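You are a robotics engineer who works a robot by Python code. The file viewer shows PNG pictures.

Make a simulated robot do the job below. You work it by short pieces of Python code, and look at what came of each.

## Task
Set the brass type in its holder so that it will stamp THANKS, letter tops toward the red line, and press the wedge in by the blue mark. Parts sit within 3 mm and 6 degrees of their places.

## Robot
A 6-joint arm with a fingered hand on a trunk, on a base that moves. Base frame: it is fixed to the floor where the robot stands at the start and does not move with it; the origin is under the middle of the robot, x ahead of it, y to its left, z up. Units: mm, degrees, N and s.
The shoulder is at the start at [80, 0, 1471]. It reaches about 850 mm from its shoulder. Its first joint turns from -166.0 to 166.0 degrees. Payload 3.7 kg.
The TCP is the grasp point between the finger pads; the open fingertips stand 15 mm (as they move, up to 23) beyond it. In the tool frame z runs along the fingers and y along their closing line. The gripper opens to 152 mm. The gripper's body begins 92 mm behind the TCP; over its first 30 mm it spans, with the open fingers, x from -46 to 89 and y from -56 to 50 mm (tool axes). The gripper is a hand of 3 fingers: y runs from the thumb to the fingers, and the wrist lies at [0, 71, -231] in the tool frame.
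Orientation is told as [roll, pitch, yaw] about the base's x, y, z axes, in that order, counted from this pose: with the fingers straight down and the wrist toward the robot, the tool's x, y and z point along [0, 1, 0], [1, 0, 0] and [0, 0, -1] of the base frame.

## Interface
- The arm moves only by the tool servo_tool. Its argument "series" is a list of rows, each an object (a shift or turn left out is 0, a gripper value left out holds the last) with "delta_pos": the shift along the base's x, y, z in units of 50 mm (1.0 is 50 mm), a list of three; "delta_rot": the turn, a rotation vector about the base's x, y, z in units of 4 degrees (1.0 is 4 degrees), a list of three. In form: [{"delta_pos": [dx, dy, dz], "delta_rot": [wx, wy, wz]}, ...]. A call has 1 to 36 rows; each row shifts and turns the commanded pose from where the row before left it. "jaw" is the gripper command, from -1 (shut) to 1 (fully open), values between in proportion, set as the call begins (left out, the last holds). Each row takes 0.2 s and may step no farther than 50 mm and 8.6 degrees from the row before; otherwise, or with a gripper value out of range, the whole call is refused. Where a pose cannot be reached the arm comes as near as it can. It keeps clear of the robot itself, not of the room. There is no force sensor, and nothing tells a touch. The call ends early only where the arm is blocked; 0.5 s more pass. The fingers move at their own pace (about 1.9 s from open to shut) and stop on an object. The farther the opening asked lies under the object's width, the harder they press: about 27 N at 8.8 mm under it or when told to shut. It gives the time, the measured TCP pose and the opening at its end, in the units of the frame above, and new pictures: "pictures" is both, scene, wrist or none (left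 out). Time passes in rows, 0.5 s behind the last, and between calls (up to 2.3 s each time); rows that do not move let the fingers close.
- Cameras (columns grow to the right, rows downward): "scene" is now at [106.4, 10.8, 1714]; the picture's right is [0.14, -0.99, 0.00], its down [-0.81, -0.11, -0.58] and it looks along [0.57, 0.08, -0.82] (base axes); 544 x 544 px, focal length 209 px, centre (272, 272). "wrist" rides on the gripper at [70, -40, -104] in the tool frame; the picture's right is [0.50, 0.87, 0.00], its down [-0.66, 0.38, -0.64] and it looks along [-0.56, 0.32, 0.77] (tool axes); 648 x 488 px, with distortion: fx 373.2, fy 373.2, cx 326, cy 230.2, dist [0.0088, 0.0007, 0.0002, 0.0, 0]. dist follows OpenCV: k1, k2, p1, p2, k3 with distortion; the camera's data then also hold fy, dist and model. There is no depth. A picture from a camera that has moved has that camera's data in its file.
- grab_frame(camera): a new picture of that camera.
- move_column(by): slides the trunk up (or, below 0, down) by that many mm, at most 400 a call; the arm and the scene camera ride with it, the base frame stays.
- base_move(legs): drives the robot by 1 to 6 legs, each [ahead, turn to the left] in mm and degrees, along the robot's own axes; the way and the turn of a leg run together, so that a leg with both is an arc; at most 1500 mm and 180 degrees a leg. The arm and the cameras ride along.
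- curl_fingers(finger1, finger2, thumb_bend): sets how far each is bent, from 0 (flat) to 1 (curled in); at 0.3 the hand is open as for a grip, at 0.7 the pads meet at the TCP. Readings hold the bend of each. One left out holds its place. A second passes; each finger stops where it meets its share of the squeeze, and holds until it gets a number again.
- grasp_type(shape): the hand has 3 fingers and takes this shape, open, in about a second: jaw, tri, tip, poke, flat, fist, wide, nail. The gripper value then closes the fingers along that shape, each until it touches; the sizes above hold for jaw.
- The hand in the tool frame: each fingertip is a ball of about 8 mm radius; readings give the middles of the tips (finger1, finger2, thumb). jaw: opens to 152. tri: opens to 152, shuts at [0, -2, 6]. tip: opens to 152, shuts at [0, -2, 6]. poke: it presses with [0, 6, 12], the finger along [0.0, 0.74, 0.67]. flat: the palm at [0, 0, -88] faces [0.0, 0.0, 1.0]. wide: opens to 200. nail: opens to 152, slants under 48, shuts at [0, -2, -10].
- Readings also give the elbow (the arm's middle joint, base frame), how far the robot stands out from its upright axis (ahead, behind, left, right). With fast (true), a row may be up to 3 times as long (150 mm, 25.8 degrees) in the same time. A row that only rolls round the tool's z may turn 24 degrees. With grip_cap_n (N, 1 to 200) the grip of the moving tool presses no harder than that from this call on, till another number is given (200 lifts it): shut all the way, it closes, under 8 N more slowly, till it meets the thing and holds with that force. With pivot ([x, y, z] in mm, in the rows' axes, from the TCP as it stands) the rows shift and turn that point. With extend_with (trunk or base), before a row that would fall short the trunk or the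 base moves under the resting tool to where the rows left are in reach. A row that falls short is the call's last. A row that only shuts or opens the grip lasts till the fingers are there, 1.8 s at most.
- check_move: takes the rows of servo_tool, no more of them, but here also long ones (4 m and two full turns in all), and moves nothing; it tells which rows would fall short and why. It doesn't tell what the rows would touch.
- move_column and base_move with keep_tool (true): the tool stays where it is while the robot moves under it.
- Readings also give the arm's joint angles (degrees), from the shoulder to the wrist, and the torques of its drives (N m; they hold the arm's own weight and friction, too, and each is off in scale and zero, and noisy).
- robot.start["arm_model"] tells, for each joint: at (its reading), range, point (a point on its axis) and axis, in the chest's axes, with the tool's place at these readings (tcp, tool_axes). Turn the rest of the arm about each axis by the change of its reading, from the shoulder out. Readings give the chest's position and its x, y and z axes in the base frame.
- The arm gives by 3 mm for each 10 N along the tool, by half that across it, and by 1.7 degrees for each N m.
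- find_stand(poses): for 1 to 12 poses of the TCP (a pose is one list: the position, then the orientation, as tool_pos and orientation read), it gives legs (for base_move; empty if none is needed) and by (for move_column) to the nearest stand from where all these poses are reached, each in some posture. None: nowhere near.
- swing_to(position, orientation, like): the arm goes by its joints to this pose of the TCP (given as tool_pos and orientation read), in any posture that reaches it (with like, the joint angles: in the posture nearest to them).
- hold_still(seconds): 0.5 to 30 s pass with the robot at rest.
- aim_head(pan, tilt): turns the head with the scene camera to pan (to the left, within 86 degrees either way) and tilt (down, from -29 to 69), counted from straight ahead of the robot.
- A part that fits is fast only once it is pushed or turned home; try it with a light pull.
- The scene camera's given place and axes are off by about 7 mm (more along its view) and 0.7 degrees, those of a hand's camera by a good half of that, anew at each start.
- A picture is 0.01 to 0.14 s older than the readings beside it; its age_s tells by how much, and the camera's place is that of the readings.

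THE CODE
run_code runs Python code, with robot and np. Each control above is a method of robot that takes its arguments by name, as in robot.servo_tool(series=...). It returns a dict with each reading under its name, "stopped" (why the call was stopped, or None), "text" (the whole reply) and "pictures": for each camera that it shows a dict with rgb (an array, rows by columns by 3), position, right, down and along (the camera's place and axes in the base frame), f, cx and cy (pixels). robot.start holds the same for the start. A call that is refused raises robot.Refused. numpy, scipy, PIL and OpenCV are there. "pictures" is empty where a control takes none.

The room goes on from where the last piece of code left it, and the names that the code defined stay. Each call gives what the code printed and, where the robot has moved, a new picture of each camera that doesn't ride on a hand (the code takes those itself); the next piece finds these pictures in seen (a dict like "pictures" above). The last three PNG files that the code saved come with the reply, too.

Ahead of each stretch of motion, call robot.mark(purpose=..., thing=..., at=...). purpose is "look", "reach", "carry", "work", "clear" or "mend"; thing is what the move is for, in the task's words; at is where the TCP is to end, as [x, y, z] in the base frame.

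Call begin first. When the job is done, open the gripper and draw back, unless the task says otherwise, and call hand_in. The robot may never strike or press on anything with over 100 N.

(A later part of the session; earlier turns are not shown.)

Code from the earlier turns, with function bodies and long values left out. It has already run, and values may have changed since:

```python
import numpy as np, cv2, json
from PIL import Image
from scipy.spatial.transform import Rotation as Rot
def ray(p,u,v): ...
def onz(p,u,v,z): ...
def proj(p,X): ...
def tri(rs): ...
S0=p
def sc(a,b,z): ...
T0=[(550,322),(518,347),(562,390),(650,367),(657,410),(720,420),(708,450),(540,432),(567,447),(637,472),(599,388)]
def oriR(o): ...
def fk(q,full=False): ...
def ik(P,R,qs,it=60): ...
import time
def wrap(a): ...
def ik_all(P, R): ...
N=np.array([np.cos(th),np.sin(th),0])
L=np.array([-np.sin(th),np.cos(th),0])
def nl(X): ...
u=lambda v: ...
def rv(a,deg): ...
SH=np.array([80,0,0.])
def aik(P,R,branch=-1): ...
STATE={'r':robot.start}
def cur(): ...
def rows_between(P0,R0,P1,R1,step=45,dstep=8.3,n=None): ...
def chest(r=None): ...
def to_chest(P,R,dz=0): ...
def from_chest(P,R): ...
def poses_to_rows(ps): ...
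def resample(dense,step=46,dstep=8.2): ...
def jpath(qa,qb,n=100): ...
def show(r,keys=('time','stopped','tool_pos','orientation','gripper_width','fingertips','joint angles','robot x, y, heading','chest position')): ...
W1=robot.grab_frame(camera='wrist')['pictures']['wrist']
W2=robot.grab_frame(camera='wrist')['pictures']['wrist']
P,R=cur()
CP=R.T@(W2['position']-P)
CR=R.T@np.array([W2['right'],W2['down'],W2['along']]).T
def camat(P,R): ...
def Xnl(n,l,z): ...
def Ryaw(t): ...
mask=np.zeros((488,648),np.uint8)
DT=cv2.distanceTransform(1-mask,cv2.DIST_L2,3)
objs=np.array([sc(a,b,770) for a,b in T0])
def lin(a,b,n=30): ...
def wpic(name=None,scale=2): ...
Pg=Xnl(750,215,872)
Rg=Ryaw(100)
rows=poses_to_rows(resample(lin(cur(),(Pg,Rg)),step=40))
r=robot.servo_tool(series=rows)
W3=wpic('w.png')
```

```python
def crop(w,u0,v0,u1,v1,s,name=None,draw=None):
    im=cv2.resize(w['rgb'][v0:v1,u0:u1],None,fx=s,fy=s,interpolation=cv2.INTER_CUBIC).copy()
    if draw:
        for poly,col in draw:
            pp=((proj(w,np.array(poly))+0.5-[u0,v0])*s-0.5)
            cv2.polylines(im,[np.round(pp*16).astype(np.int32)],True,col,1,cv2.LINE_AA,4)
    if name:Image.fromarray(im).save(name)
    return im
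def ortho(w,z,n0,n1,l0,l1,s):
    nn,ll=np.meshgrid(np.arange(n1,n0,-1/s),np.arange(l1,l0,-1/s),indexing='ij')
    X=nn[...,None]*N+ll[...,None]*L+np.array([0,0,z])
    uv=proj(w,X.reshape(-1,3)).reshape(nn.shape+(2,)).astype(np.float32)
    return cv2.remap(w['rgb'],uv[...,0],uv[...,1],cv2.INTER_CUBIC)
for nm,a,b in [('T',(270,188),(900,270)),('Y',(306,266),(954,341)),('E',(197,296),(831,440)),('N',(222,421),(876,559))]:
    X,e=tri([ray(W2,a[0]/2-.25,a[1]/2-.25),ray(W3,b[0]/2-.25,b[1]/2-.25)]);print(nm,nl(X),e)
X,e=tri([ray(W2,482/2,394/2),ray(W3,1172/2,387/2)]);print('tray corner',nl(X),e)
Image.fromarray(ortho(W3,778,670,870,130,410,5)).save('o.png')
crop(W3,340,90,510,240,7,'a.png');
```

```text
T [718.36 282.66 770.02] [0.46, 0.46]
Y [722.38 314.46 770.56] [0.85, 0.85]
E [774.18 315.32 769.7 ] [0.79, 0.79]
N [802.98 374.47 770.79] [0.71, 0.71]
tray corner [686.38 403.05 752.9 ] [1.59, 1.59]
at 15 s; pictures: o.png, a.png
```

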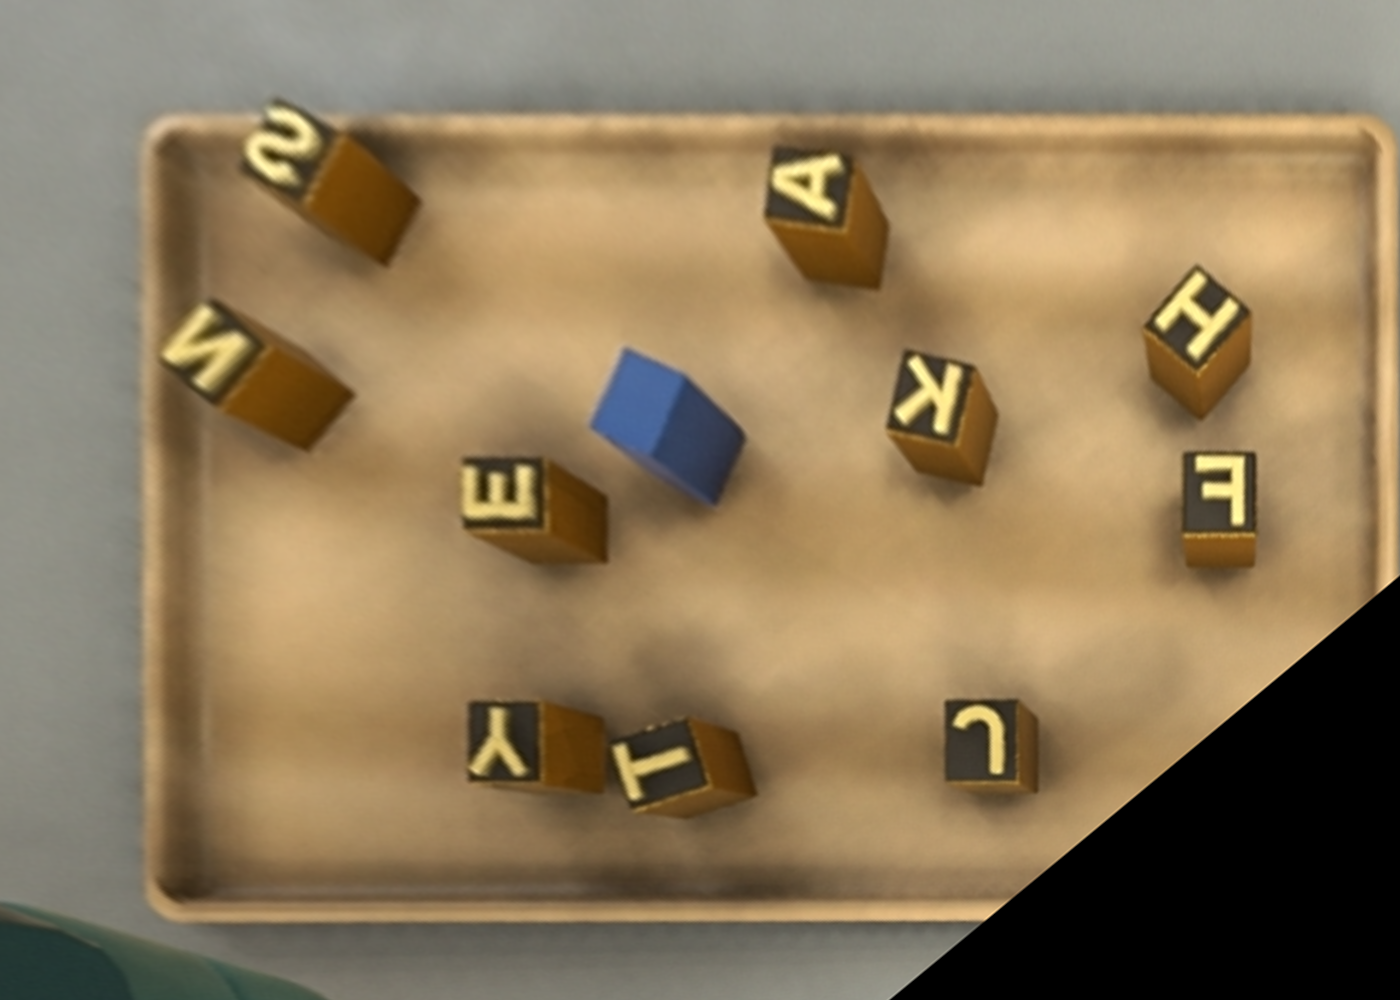

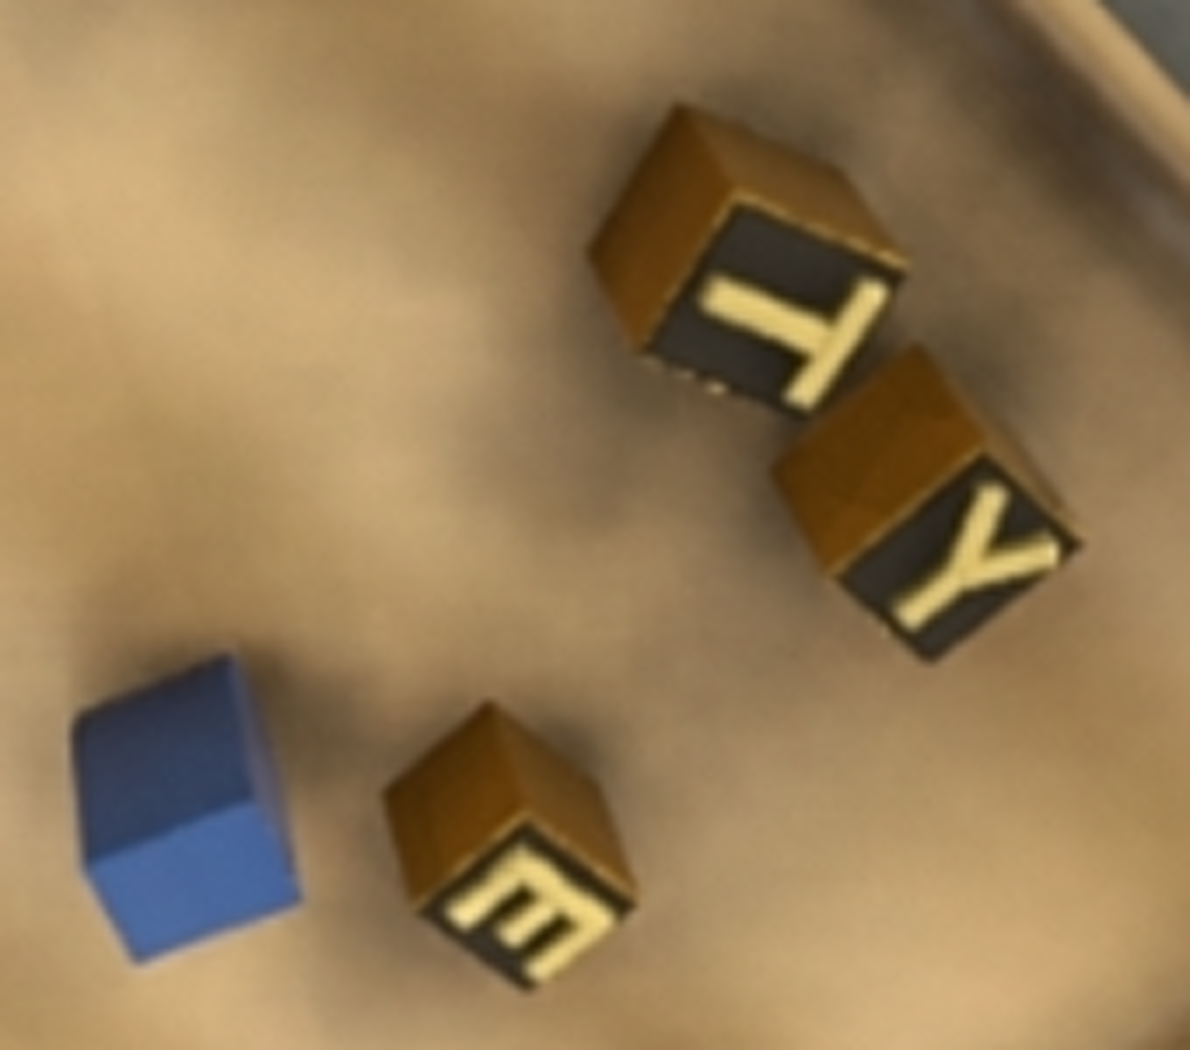

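```python
crop(W2,310,165,420,315,8,'a.png');
crop(W1,105,275,205,385,10,'b.png');
Image.fromarray(ortho(W2,764,530,620,390,600,6)).save('o.png')
```

```text
at 15 s; pictures: a.png, b.png, o.png
```

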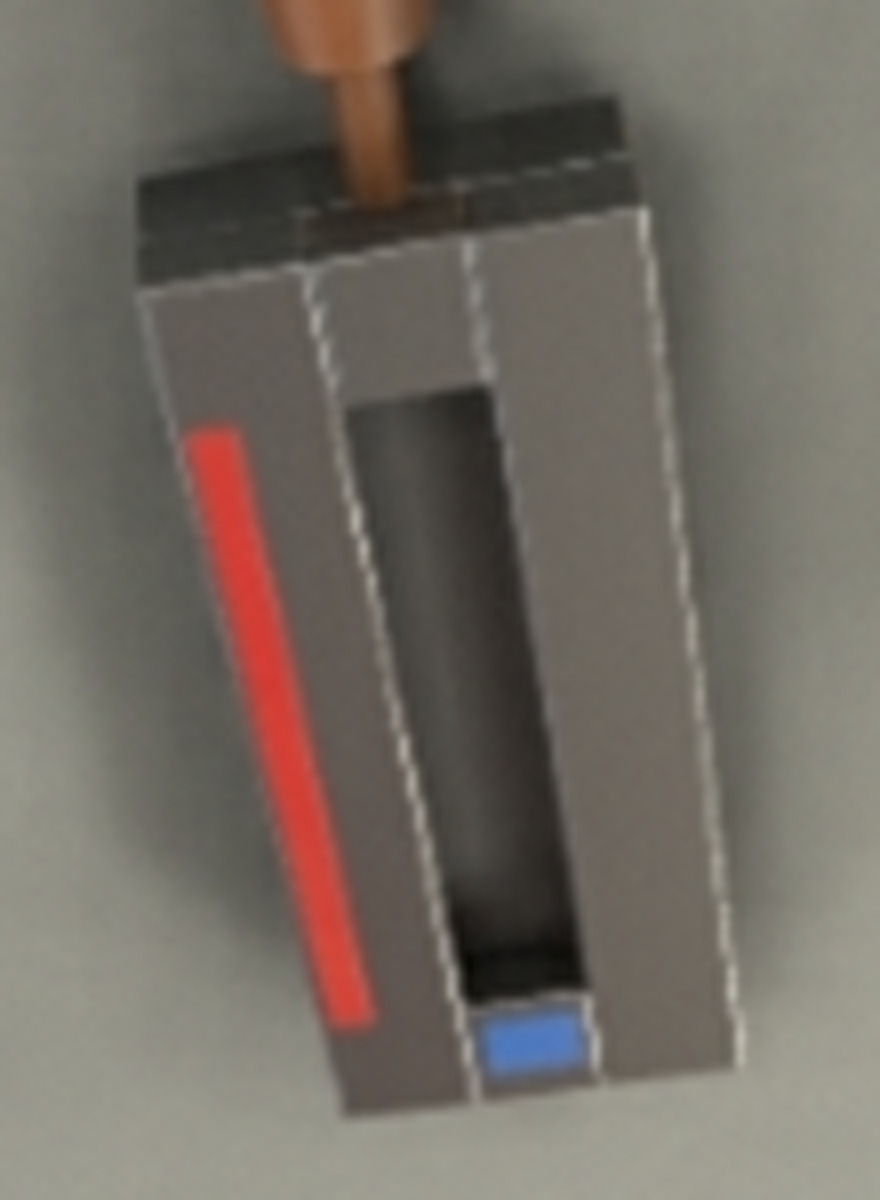

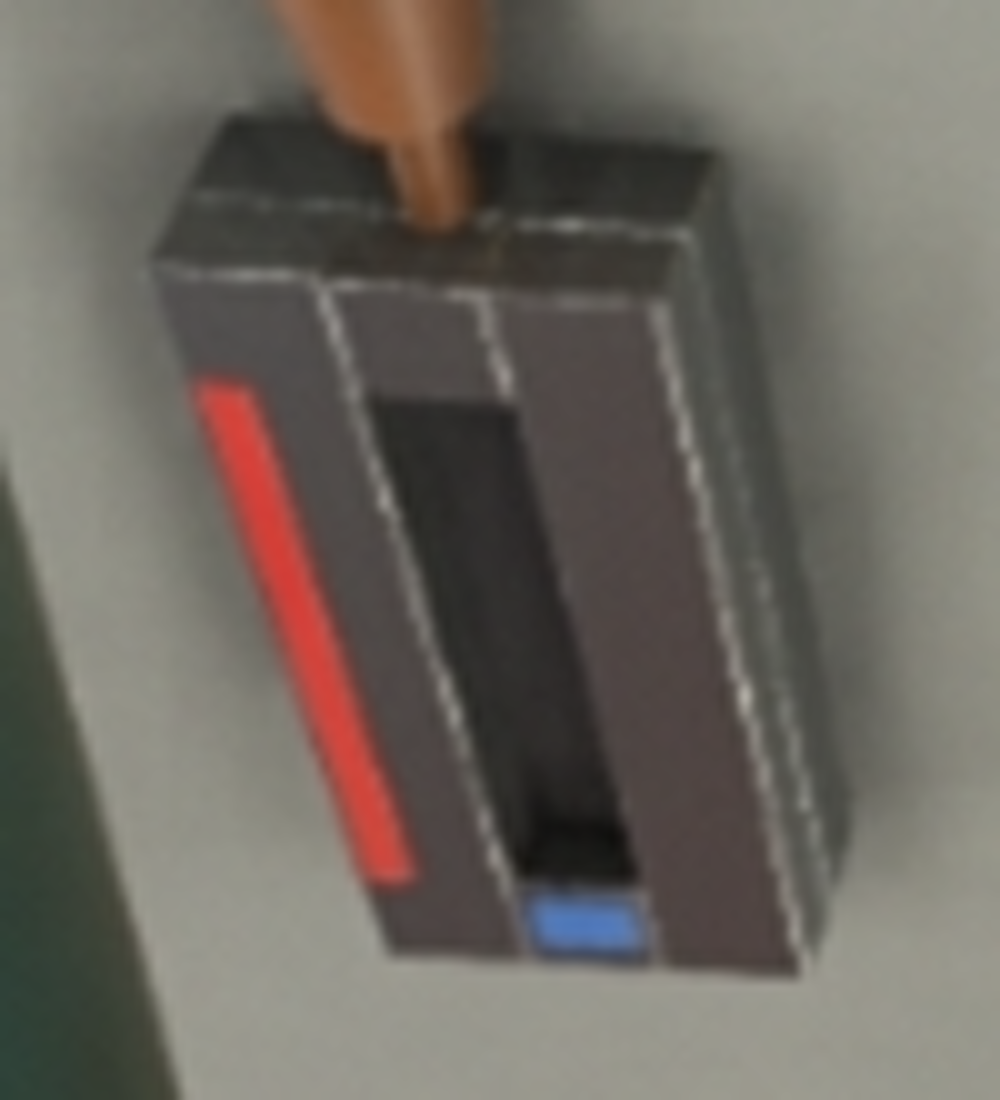

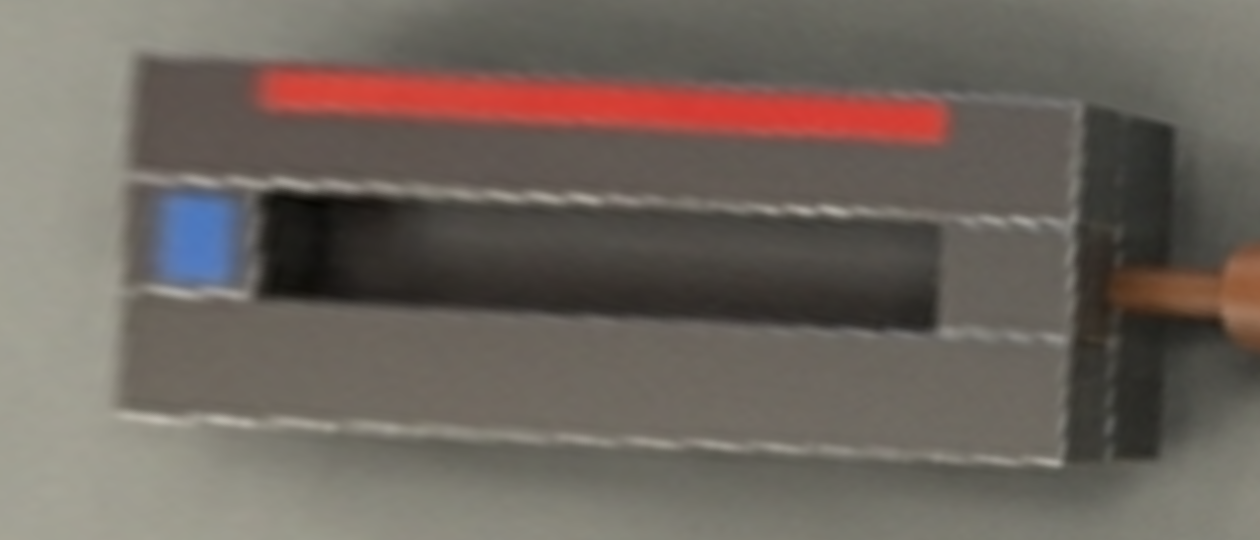

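```python
from scipy.optimize import least_squares
from scipy.ndimage import map_coordinates, gaussian_filter
def dirv(a): a=np.radians(a);return np.cos(a)*N+np.sin(a)*L
Z=np.array([0,0,1.])
def frame(a): return np.array([dirv(a),dirv(a+90),Z]).T     # x: letter top, y: left of it
def box_corners(C,R,a,b,h,b2=None):
    b2=b if b2 is None else b2
    loc=[[a/2,b/2,0],[-a/2,b/2,0],[-a/2,-b/2,0],[a/2,-b/2,0],[a/2,b2/2,-h],[-a/2,b2/2,-h],[-a/2,-b2/2,-h],[a/2,-b2/2,-h]]
    return C+np.array(loc)@R.T
FACES=[(0,1,2,3),(7,6,5,4),(0,4,5,1),(1,5,6,2),(2,6,7,3),(3,7,4,0)]
def vis_edges(V,cam):
    E={};c=V.mean(0)
    for f in FACES:
        fc=V[list(f)].mean(0);nrm=np.cross(V[f[1]]-V[f[0]],V[f[2]]-V[f[1]]);nrm*=np.sign(nrm@(fc-c))
        if u(nrm)@u(cam-fc)>0.03:
            for i in range(4):
                e=tuple(sorted((f[i],f[(i+1)%4])));E[e]=E.get(e,0)+1
    return E
def prep(w):
    if 'F' not in w:
        w['F']=np.stack([gaussian_filter(w['rgb'][...,k].astype(float),0.5) for k in range(3)])
        g=w['rgb'].astype(int);teal=((g[...,1]-g[...,0])>14)&((g[...,1]-g[...,2])>-14)
        w['teal']=cv2.dilate(cv2.morphologyEx(teal.astype(np.uint8),cv2.MORPH_OPEN,np.ones((3,3))),np.ones((7,7)))
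    return w
def find_edges(w,cam,segs,rad,thr=5):
    prep(w);obs=[]
    for k,(A,B) in enumerate(segs):
        a,b=proj(cam,[A,B]);ln=np.linalg.norm(b-a)
        if ln<4:continue
        for t in np.linspace(0.14,0.86,int(np.clip(ln/2.5,3,40))):
            c=proj(cam,A+t*(B-A))[0];d=u(proj(cam,A+(t+.01)*(B-A))[0]-c);nr=np.array([-d[1],d[0]])
            if not(6<c[0]<641 and 6<c[1]<481) or w['teal'][int(c[1]),int(c[0])]:continue
            s=np.arange(-rad-1,rad+1.01,0.25)
            pr=sum(np.stack([map_coordinates(w['F'][ch],[c[1]+s*nr[1]+o*d[1],c[0]+s*nr[0]+o*d[0]],order=1) for ch in range(3)]) for o in(-1,0,1))/3
            gr=np.linalg.norm(pr[:,6:]-pr[:,:-6],axis=0)/1.5;sg=s[3:-3]
            i=np.argmax(gr*np.exp(-sg**2/(2*rad**2)))
            while 0<i<len(gr)-1 and max(gr[i-1],gr[i+1])>gr[i]: i+= 1 if gr[i+1]>gr[i-1] else -1
            if i in(0,len(gr)-1) or gr[i]<thr:continue
            den=gr[i-1]-2*gr[i]+gr[i+1];off=sg[i]+(0.125*(gr[i-1]-gr[i+1])/den if den<0 else 0)
            obs.append((k,t,c+off*nr,nr))
    return obs
def edge_res(cam,segs,obs):
    if not obs:return np.zeros(0)
    S=np.array(segs);k=np.array([o[0] for o in obs]);t=np.array([o[1] for o in obs])[:,None]
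    return ((proj(cam,S[k,0]+t*(S[k,1]-S[k,0]))-np.array([o[2] for o in obs]))*np.array([o[3] for o in obs])).sum(1)
def efit(views,x0,prior=None,rads=(3,2,1.5,1.2)):
    # views(x,sel) -> list of (picture,camera,segments); sel is a dict kept during one round
    x=np.array(x0,float)
    for rad in rads:
        sel={};O=[find_edges(w,c,s,rad) for w,c,s in views(x,sel)]
        f=lambda y:np.concatenate([edge_res(c,s,o) for (w,c,s),o in zip(views(y,sel),O)]+([prior(y)] if prior else []))
        sol=least_squares(f,x,loss='soft_l1',f_scale=0.4,diff_step=None,x_scale='jac');x=sol.x
    return x,float(np.sqrt(np.mean(sol.fun**2))),sum(map(len,O))
def box_segs(V,cam,sel,key,sil=False):
    if key not in sel: sel[key]=[e for e,c in vis_edges(V,cam['position']).items() if (c==1 or not sil)]
    return [(V[i],V[j]) for i,j in sel[key]]
def o2nl(a,b,z):
    X=Xnl(870-b/5,410-a/5,778);c=W3['position'];return nl(c+(X-c)*(z-c[2])/(778-c[2]))[:2]
G={'T':(661,768,107),'H':(1198,313,-43),'A':(809,186,86),'N':(213,352,-43),'K':(932,395,-13),'S':(288,152,-30),'Y':(504,741,180),'E':(503,492,-90),'F':(1219,493,0),'J':(982,741,180)}
TY={}
for k,(a,b,yaw) in G.items():
    n_,l_=o2nl(a,b,770)
    def views(x,sel):
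        V=box_corners(Xnl(x[0],x[1],770),frame(x[2]),x[3],x[4],x[5]);return [(W3,W3,box_segs(V,W3,sel,0))]
    x,e,m=efit(views,[n_,l_,yaw,17,15,24],rads=(2,1.5,1.2));TY[k]=x;print(k,x,round(e,2),m)
n_,l_=o2nl(638,398,770)
def views(x,sel):
    V=box_corners(Xnl(x[0],x[1],746+x[5]),frame(x[2]),x[3],x[4],x[5],x[6]);return [(W3,W3,box_segs(V,W3,sel,0))]
xw,e,m=efit(views,[n_,l_,-25,17,13,24,12],rads=(3,2,1.5,1.2));print('wedge',xw,e,m)
dr=[]
for k,x in TY.items():
    V=box_corners(Xnl(x[0],x[1],770),frame(x[2]),*x[3:6]);dr+=[([V[i],V[j]],(0,255,0)) for i,j in vis_edges(V,W3['position'])]
dr+=[(list(s),(255,0,0)) for s in views(xw,{})[0][2]]
crop(W3,260,90,510,315,5,'a.png',dr);
```

```text
T [718.39 282.77 107.8   16.61  15.05  21.89] 0.35 76
H [811.29 171.   -40.89  17.15  15.32  21.96] 0.23 77
A [838.34 251.87  80.14  17.25  14.99  21.31] 0.34 56
N [804.16 375.7  -39.48  17.51  15.96  20.7 ] 0.21 57
K [794.88 226.62 -13.76  17.24  15.05  21.88] 0.21 71
S [845.93 360.05 -34.09  18.87  14.93  14.29] 0.48 41
Y [722.91 315.21 181.56  17.35  14.66  25.97] 0.5 70
E [774.68 315.32 -88.93  16.79  15.3   21.37] 0.3 66
F [774.41 166.33  -0.05  15.83  15.48  22.49] 0.17 65
J [723.4  216.05 179.48  16.82  14.79  23.91] 0.34 78
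wedge [792.57 285.97 -24.03  18.09  13.89  26.36  13.8 ] 0.25782562091961414 69
at 15 s; pictures: a.png
```

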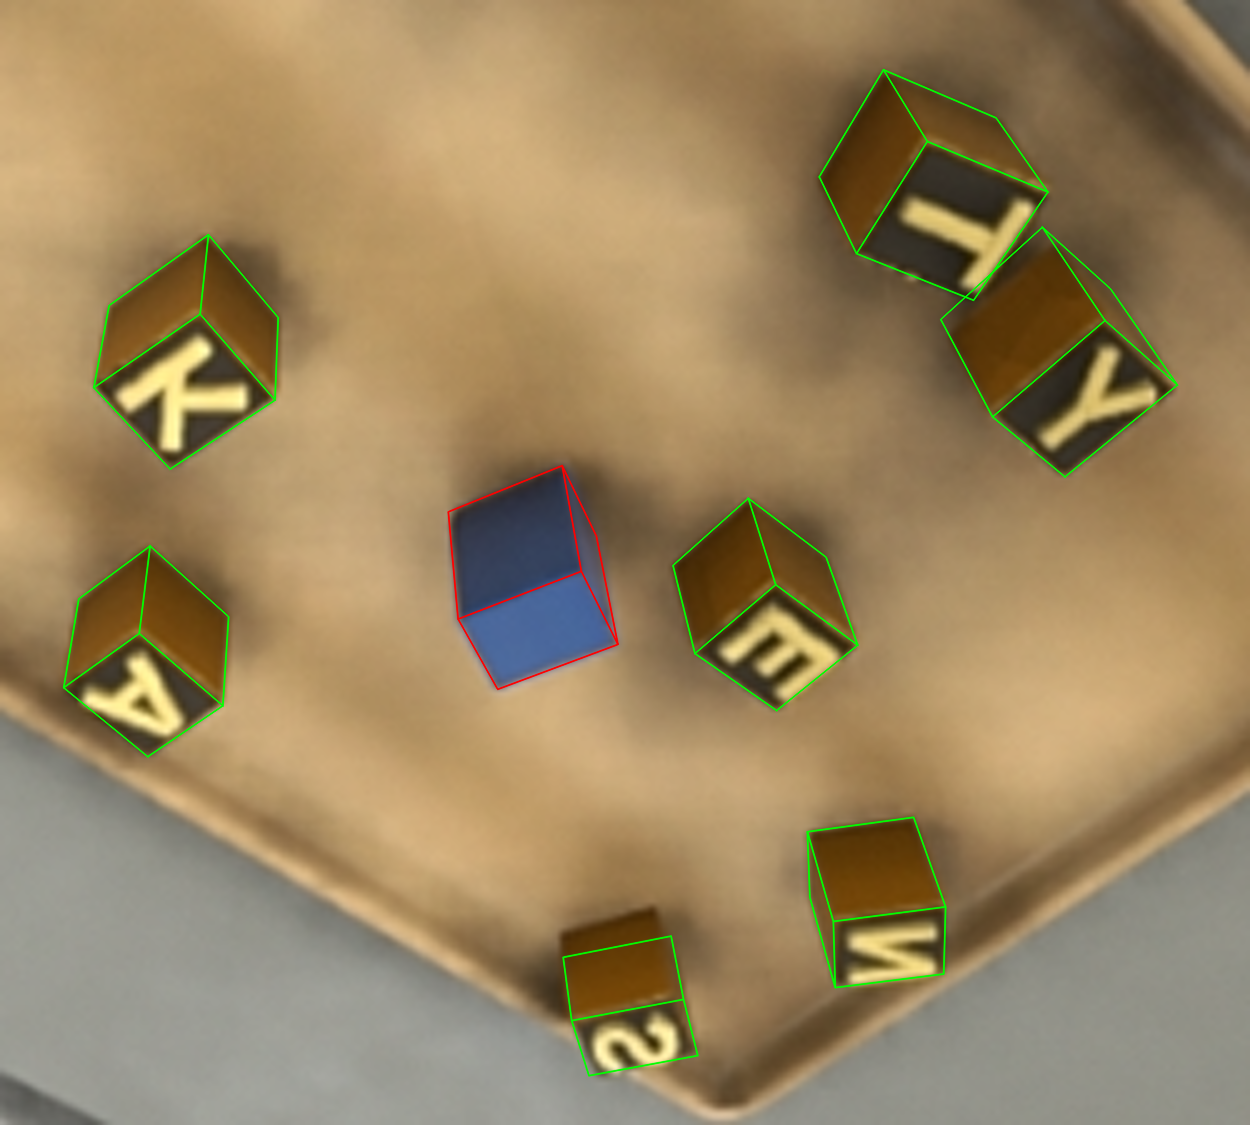

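```python
def marg(n,l,z,yaw,ch):
    return aik(*to_chest(Xnl(n,l,z),Ryaw(yaw),ch-chest()[0][2]))
CH=[1150,1200,1250,1300,1330,1360,1400,1430,1460]
print(' '*22,CH)
def tab(nm,n,l,yaw,zs):
    print(f'{nm:10s}{yaw:7.1f}  ',[ '/'.join(str(int(round(marg(n,l,z,yaw,c)[1]))) for z in zs) for c in CH])
tab('T pick',718.4,282.8,77.8,(770,810));tab('T pick',718.4,282.8,-102.2,(770,810))
tab('T place',574,452,-33,(780,810));tab('T place',574,452,147,(780,810));tab('T place',574,452,-63,(780,810))
for k,nm in enumerate('THANKS'):
    x=TY[nm];yp=wrap(x[2]+150)
    tab(nm+' pick',x[0],x[1],yp,(770,810));tab(nm+' place',574+k,448+16*k,147,(780,810))
tab('W pick',xw[0],xw[1],xw[2]+150,(770,810));tab('W place',580,543,147,(780,810))
```

```text
[1150, 1200, 1250, 1300, 1330, 1360, 1400, 1430, 1460]
T pick       77.8   ['-9/-13', '-3/-8', '5/-1', '13/6', '20/11', '27/17', '-99/27', '-99/-99', '-99/-99']
T pick     -102.2   ['1/-3', '8/2', '15/9', '23/17', '29/21', '35/27', '16/35', '-99/29', '-99/-99']
T place     -33.0   ['-30/-33', '-25/-28', '-18/-22', '-10/-15', '-5/-10', '1/-5', '9/3', '17/9', '27/17']
T place     147.0   ['-1/-6', '7/2', '15/10', '24/18', '29/24', '34/29', '41/36', '46/41', '52/46']
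T place     -63.0   ['-15/-18', '-9/-13', '-2/-6', '5/1', '10/5', '15/10', '22/17', '28/22', '35/28']
T pick     -102.2   ['1/-3', '8/2', '15/9', '23/17', '29/21', '35/27', '16/35', '-99/29', '-99/-99']
T place     147.0   ['-1/-6', '7/2', '15/10', '24/19', '29/24', '34/29', '41/36', '47/41', '52/47']
H pick      109.1   ['26/20', '33/27', '37/35', '-99/33', '-99/-99', '-99/-99', '-99/-99', '-99/-99', '-99/-99']
H place     147.0   ['-2/-6', '6/2', '15/10', '23/18', '28/23', '33/28', '40/35', '46/40', '52/46']
A pick     -129.9   ['30/25', '38/32', '27/40', '-99/19', '-99/-99', '-99/-99', '-99/-99', '-99/-99', '-99/-99']
A place     147.0   ['-2/-6', '6/1', '14/9', '22/17', '27/22', '32/27', '39/34', '45/39', '51/45']
N pick      110.5   ['15/10', '23/17', '29/25', '-99/23', '-99/-99', '-99/-99', '-99/-99', '-99/-99', '-99/-99']
N place     147.0   ['-2/-6', '6/1', '14/9', '22/17', '27/22', '32/27', '39/33', '45/39', '50/45']
K pick      136.2   ['28/23', '32/29', '36/33', '42/37', '39/41', '-99/43', '-99/-99', '-99/-99', '-99/-99']
K place     147.0   ['-2/-6', '5/1', '13/9', '21/16', '26/21', '31/26', '38/33', '44/38', '45/44']
S pick      115.9   ['28/22', '-99/30', '-99/-99', '-99/-99', '-99/-99', '-99/-99', '-99/-99', '-99/-99', '-99/-99']
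S place     147.0   ['-2/-6', '5/1', '13/8', '21/16', '26/21', '31/26', '38/33', '44/38', '40/44']
W pick      126.0   ['22/17', '29/23', '38/31', '45/40', '31/45', '-99/37', '-99/-99', '-99/-99', '-99/-99']
W place     147.0   ['-1/-5', '5/1', '13/8', '21/16', '26/21', '31/26', '38/33', '45/38', '33/45']
at 15 s; pictures: none, as the robot has not moved
```

```python
CMD={}
def go(ps,jaw=None,step=45,dstep=8.2,extra=0,start=None,**kw):
    # ps: dense list of poses after the start
    rows=poses_to_rows(resample(ps,step,dstep))+[{'delta_pos':[0,0,0]}]*extra
    if jaw is not None:kw['jaw']=jaw/76-1
    r=robot.servo_tool(series=rows,**kw);STATE['r']=r;rep(ps[-1]);return r
def yawnl(R): return np.degrees(np.arctan2(R[:,1]@L,R[:,1]@N))
def rep(goal=None):
    r=STATE['r'];P,R=cur()
    s=f"t={r['time']} stop={r['stopped']} nl={nl(P)} yaw={yawnl(R):.1f} rp={r['orientation'][:2]} w={r['gripper_width']} bend={r['bend']} ch={r['chest position'][2]}"
    if goal: s+=f" err={nl(P-goal[0])} {Rot.from_matrix(R@goal[1].T).as_rotvec(degrees=True)}"
    print(s);print('   tips',r['fingertips'],'q',r['joint angles'],'tq',r['joint torques'])
x=TY['T'];Pg=Xnl(x[0],x[1],803)+2*dirv(x[2]-90);Rg=Ryaw(x[2]-30)
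robot.mark(purpose='reach',thing='brass type T',at=(Pg-[0,0,31]).tolist())
go(lin(cur(),(Pg,Rg)),jaw=30,step=16)
W4=wpic('w.png')
```

```text
t=17.0 stop=None nl=[718.47 282.5  801.5 ] yaw=78.1 rp=[-0.4, -0.1] w=43.4 bend=[0.61, 0.6, 0.56] ch=1331.2 err=[-1.83 -0.88 -1.5 ] [-0.12 -0.39  0.3 ]
   tips [[22.6, 13.3, 7.4], [-22.7, 12.6, 6.7], [-0.1, -36.2, 7.6]] q [-6.5, 34.2, 0.0, 55.6, -38.4, -101.6, -74.8] tq [-0.03, 14.47, 0.67, 4.53, -0.62, -0.21, 0.04]
at 17 s; pictures: scene, w.png
```

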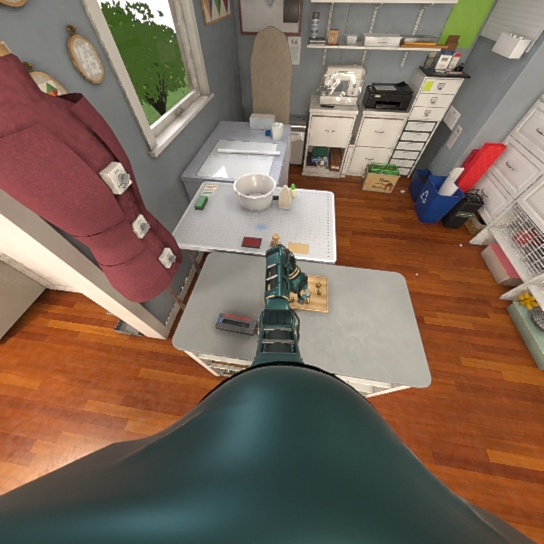

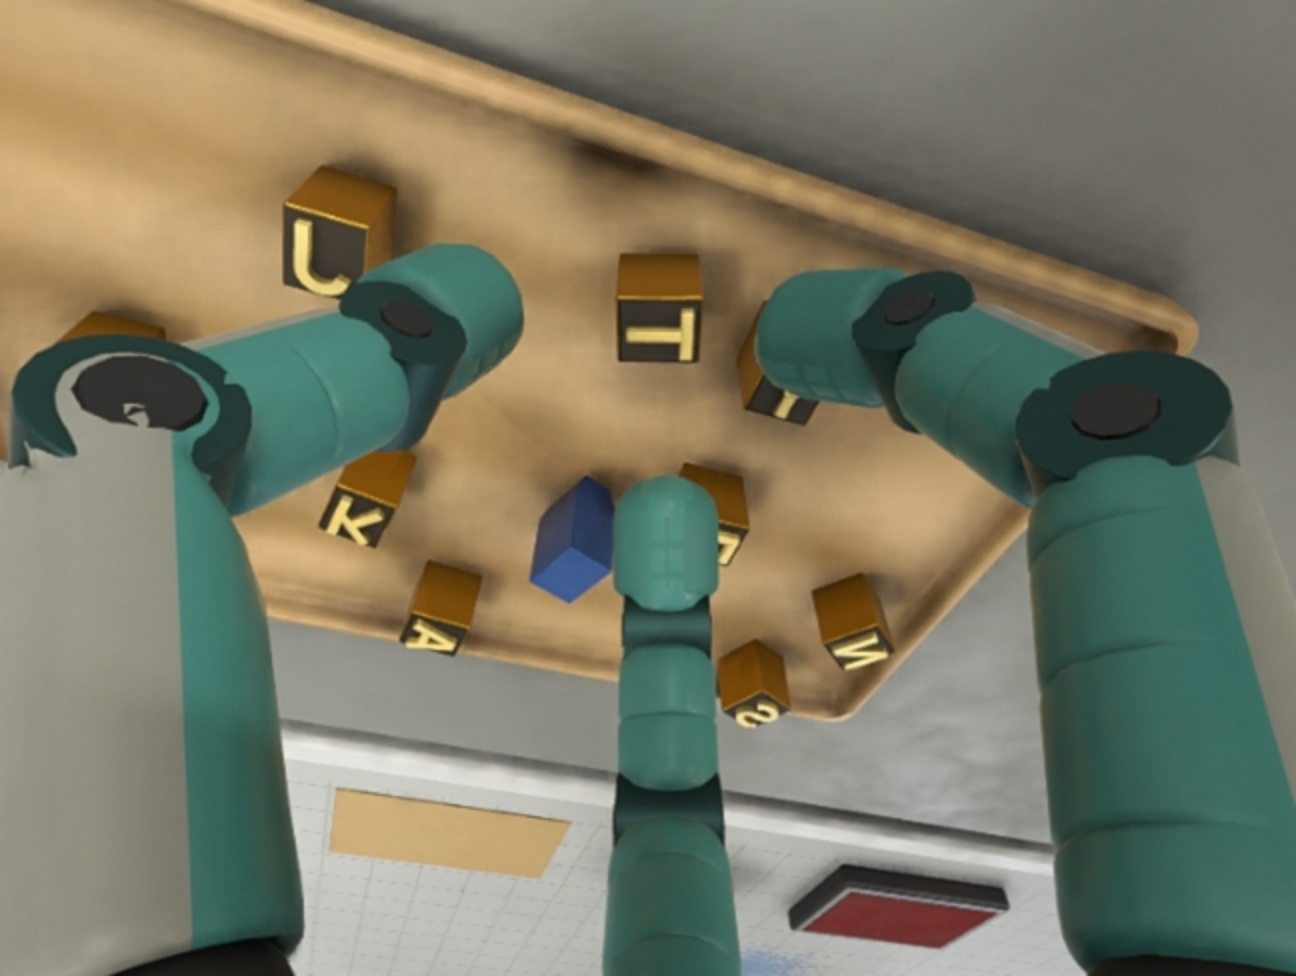

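```python
def still(t=0.5):
    r=robot.hold_still(seconds=t);STATE['r']=r;rep();return r
still()
W4=wpic()
def sphere_outline(C,cam,r=8):
    d=C-cam['position'];D=np.linalg.norm(d);d=d/D;a=u(np.cross(d,[0.3,0.2,1]));b=np.cross(d,a);rr=r*np.sqrt(1-r*r/D/D)
    return [C-d*r*r/D+rr*(np.cos(t)*a+np.sin(t)*b) for t in np.linspace(0,6.283,30)]
def tipdraw(w,cam=None,r=8):
    P,R=w['tool'];return [(sphere_outline(P+R@np.array(t),cam or w,r),(255,255,0)) for t in w['tips']]
dr=tipdraw(W4)
for k,x in TY.items():
    V=box_corners(Xnl(x[0],x[1],770),frame(x[2]),17,15,21.8);dr+=[([V[i],V[j]],(0,255,0)) for i,j in vis_edges(V,W4['position'])]
crop(W4,130,70,490,370,4,'a.png',dr);
P,R=cur();print(R.T@(W4['position']-P),R.T@np.array([W4['right'],W4['down'],W4['along']]).T)
```

```text
t=17.9 stop=None nl=[720.11 283.28 802.4 ] yaw=78.1 rp=[-0.4, -0.1] w=30.8 bend=[0.66, 0.67, 0.61] ch=1331.2
   tips [[14.8, 9.0, 3.8], [-15.9, 8.1, 4.4], [-0.4, -20.5, 3.4]] q [-6.5, 34.3, 0.0, 55.5, -38.4, -101.5, -74.9] tq [0.09, 13.66, 0.57, 4.62, -0.55, -0.24, 0.0]
[  69.23  -40.87 -103.06] [[ 0.5  -0.66 -0.56]
 [ 0.87  0.38  0.32]
 [-0.   -0.64  0.77]]
at 18 s; pictures: scene, a.png
```

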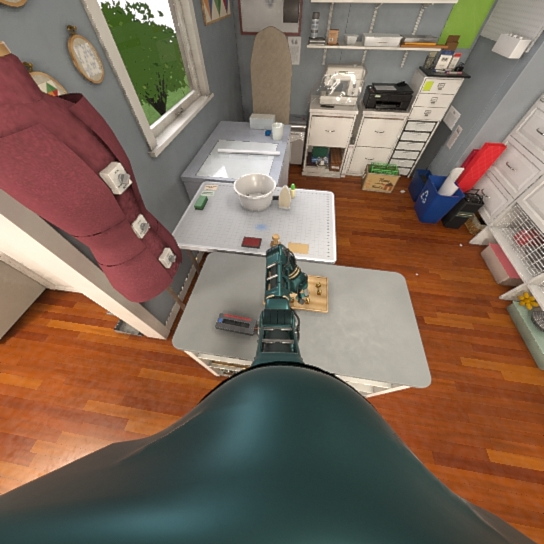

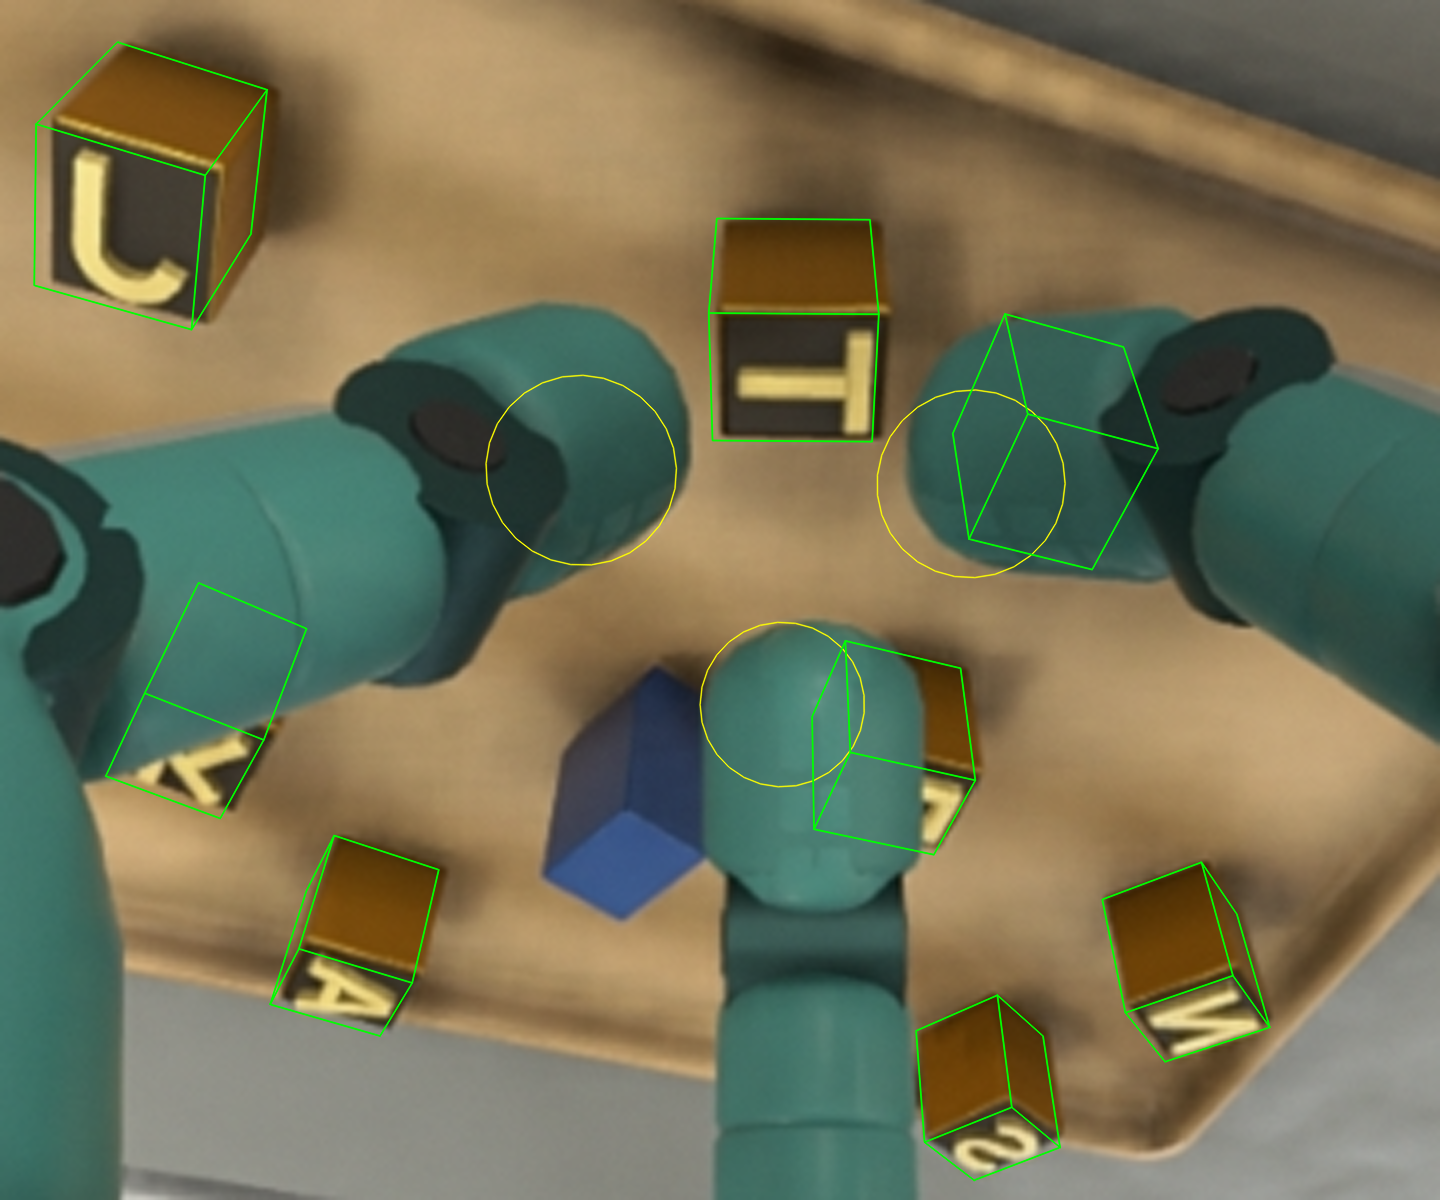

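```python
CPn=np.array([70,-40,-104.]);CRn=np.array([[.5,.866,0],[-.663,.383,-.643],[-.557,.321,.766]]).T
CRn=Rot.from_matrix(CR).as_matrix() if False else Rot.from_matrix(CRn).as_matrix()
def toolof(w):
    # mean of the two noisy readings of the tool pose
    A=Rot.from_matrix(np.array([w['right'],w['down'],w['along']]).T).as_matrix();R1=A@CRn.T;P1=w['position']-R1@CPn
    P2,R2=w['tool'];return (P1+P2)/2,Rot.from_matrix([R1,R2]).mean().as_matrix()
def camof(P,R,he):
    A=R@CRn@Rot.from_rotvec(he[3:],degrees=True).as_matrix()
    return dict(position=P+R@(CPn+CRn@he[:3]),right=A[:,0],down=A[:,1],along=A[:,2],f=373.2,fy=373.2,cx=326.,cy=230.2,dist=W2['dist'])
def dpose(T,d): return T[0]+d[:3],Rot.from_rotvec(d[3:],degrees=True).as_matrix()@T[1]
for w in (W2,W3,W4):
    A=np.array([w['right'],w['down'],w['along']]).T;print(Rot.from_matrix(w['tool'][1].T@A@CRn.T).as_rotvec(degrees=True),w['tool'][1].T@(w['position']-w['tool'][0]))
names=['T','H','A','N','K','S','Y','E','F','J']
VW=[(W2,['T','Y','E','N']),(W3,names),(W4,['T','J','A','N','S'])]
T0s=[toolof(w) for w,_ in VW]
TY['S'][:3]=[845.6,359.8,-30]
x0=np.r_[np.zeros(6),np.zeros(18),770,17,15,21.8,np.concatenate([TY[k][:3] for k in names]),xw[0],xw[1],xw[2],18,14,26.3]
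def views(x,sel):
    out=[]
    for i,(w,ks) in enumerate(VW):
        cam=camof(*dpose(T0s[i],x[6+6*i:12+6*i]),x[:6]);segs=[]
        for k in ks:
            j=28+3*names.index(k);segs+=box_segs(box_corners(Xnl(x[j],x[j+1],x[24]),frame(x[j+2]),*x[25:28]),cam,sel,(i,k),sil=True)
        if i>0: segs+=box_segs(box_corners(Xnl(x[58],x[59],x[24]-x[27]+x[63]),frame(x[60]),*x[61:64]),cam,sel,(i,'w'))
        out.append((w,cam,segs))
    return out
sg=np.r_[3,3,3,.4,.4,.4,[.6,.6,.6,.25,.25,.25]*3]
def prior(x):
    cam=camof(np.zeros(3),np.eye(3),x[:6])
    sym=[proj(cam,[-72.7,42,6])[0,0]-332.3, (proj(cam,[[72.7,42,-10],[0,-84,-10]])[:,0].mean()-337.2)/2]
    return np.r_[np.repeat(x[:24]/sg*0.3,2),np.array(sym)*.6]
t=time.time();xb,e,m=efit(views,x0,prior,rads=(4,2.5,1.5,1.2));print(e,m,time.time()-t)
print('he',xb[:6],'\nposes',xb[6:24].reshape(3,6),'\ndims',xb[24:28],'\n',dict(zip(names,xb[28:58].reshape(-1,3))),xb[58:])
HE=xb[:6].copy()
w,cam,segs=views(xb,{})[2]
cam['rgb']=w['rgb'];crop(cam,130,70,490,370,4,'a.png',[(list(s),(0,255,0)) for s in segs]+tipdraw(W4,camof(*W4['tool'],HE))[:0]+[(sphere_outline(dpose(T0s[2],xb[18:24])[0]+dpose(T0s[2],xb[18:24])[1]@np.array(t),cam),(255,255,0)) for t in W4['tips']]);
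```

```text
[-0.04  0.1  -0.17] [  69.04  -41.33 -104.87]
[-0.12 -0.06  0.03] [  69.57  -40.38 -104.13]
[-0.04 -0.03 -0.11] [  69.23  -40.87 -103.06]
0.34001982248155055 1021 17.425663232803345
he [-2.75  1.53  1.08  0.28 -0.19  0.03] 
poses [[ 0.    0.11 -0.09  0.02  0.04  0.01]
 [ 0.15 -0.03  0.12  0.05  0.26  0.  ]
 [-0.15 -0.08 -0.03 -0.24 -0.06 -0.  ]] 
dims [767.51  17.43  15.61  20.81] 
 {'T': array([720.88, 281.44, 107.42]), 'H': array([813.87, 168.59, -41.01]), 'A': array([841.27, 249.8 ,  80.88]), 'N': array([807.03, 374.14, -40.23]), 'K': array([797.51, 224.65, -13.37]), 'S': array([848.83, 357.88, -27.71]), 'Y': array([725.42, 313.91, 181.  ]), 'E': array([777.34, 313.73, -90.39]), 'F': array([777.18, 164.1 ,  -0.1 ]), 'J': array([725.65, 214.13, 179.92])} [792.48 280.7  -23.46  17.58  13.51  29.62]
at 18 s; pictures: a.png
```

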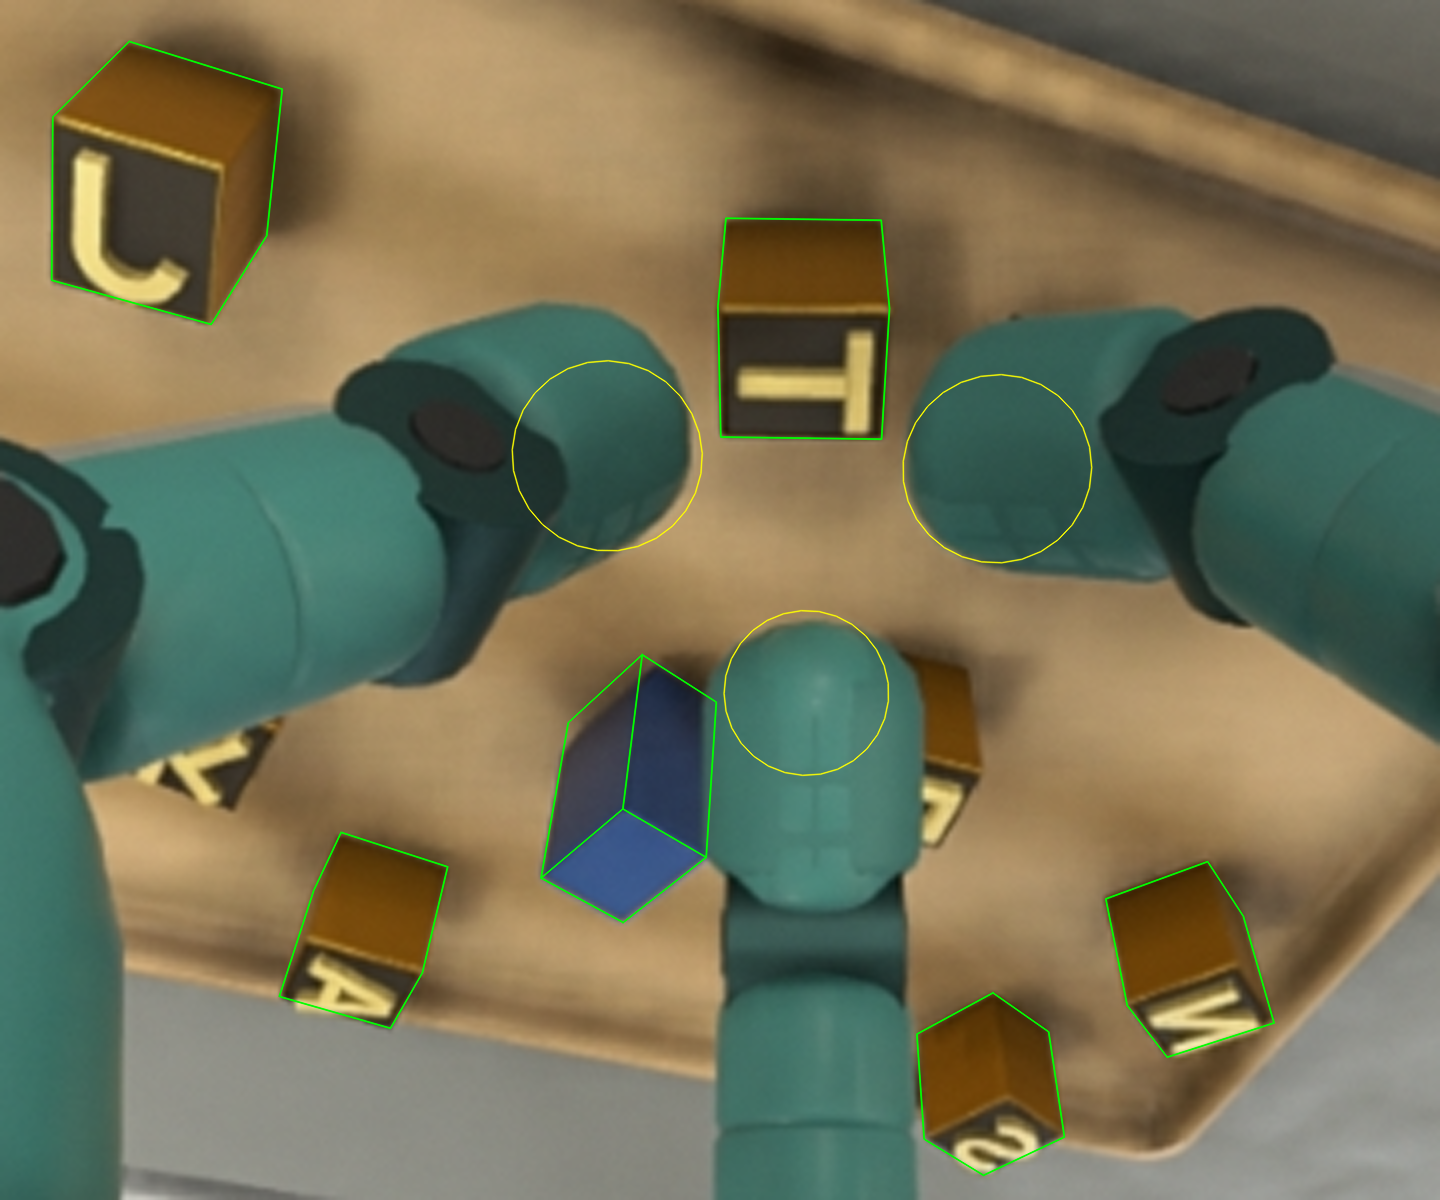

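```python
MAP={k:xb[28+3*i:31+3*i].copy() for i,k in enumerate(names)};ZT=767.7;DIM=[17.3,15.4,21.0]
def locate(w,ks,rads=(4,2.5,1.5,1.2)):
    T=toolof(w)
    def views(x,sel):
        cam=camof(*dpose(T,x),HE);segs=[]
        for k in ks: segs+=box_segs(box_corners(Xnl(MAP[k][0],MAP[k][1],ZT),frame(MAP[k][2]),*DIM),cam,sel,k,sil=True)
        return [(w,cam,segs)]
    x,e,m=efit(views,np.zeros(6),lambda x:np.repeat(x/np.array([.7,.7,.7,.25,.25,.25])*0.3,3),rads=rads)
    Tt=dpose(T,x);print('locate',nl(Tt[0]),round(yawnl(Tt[1]),2),'corr',x,'rms',round(e,2),m)
    w['T']=Tt;w['segs']=views(x,{})[0][2];return Tt
def overlay(w,name,box=(200,90,460,310),s=5,segs=None,T=None):
    T=T or w.get('T') or toolof(w);cam=camof(*T,HE);cam['rgb']=w['rgb']
    crop(cam,*box,s,name,[(list(q),(0,255,0)) for q in (w.get('segs',[]) if segs is None else segs)]+[(sphere_outline(T[0]+T[1]@np.array(t),cam),(255,255,0)) for t in w['tips']])
Tt=dpose(T0s[2],xb[18:24]);print(nl(Tt[0]),yawnl(Tt[1]))
x=MAP['T'];Pg=Xnl(x[0],x[1],767.3)+2*dirv(x[2]-90);Rg=Ryaw(x[2]-30)
mid=(Pg+[0,0,24],Rg)
go(lin(Tt,mid)+lin(mid,(Pg,Rg))[1:],jaw=41,step=7)
W5=wpic();locate(W5,['T','A','N','S','J']);overlay(W5,'a.png')
```

```text
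[720.3  282.75 801.93] 78.15350754631736
t=19.3 stop=None nl=[723.18 282.96 767.9 ] yaw=77.3 rp=[0.2, -0.4] w=40.6 bend=[0.59, 0.59, 0.59] ch=1331.2 err=[0.39 0.92 0.6 ] [ 0.45 -0.04 -0.12]
   tips [[25.5, 13.4, 6.1], [-25.2, 13.4, 6.0], [0.0, -29.4, 6.3]] q [-6.0, 38.1, 0.0, 40.6, -37.0, -93.2, -68.1] tq [0.33, 14.25, 0.64, 4.65, -0.51, -0.29, 0.01]
locate [722.91 281.36 767.25] 77.34 corr [-0.38 -0.79 -0.42 -0.01 -0.14  0.02] rms 0.4 320
at 19 s; pictures: scene, a.png
```

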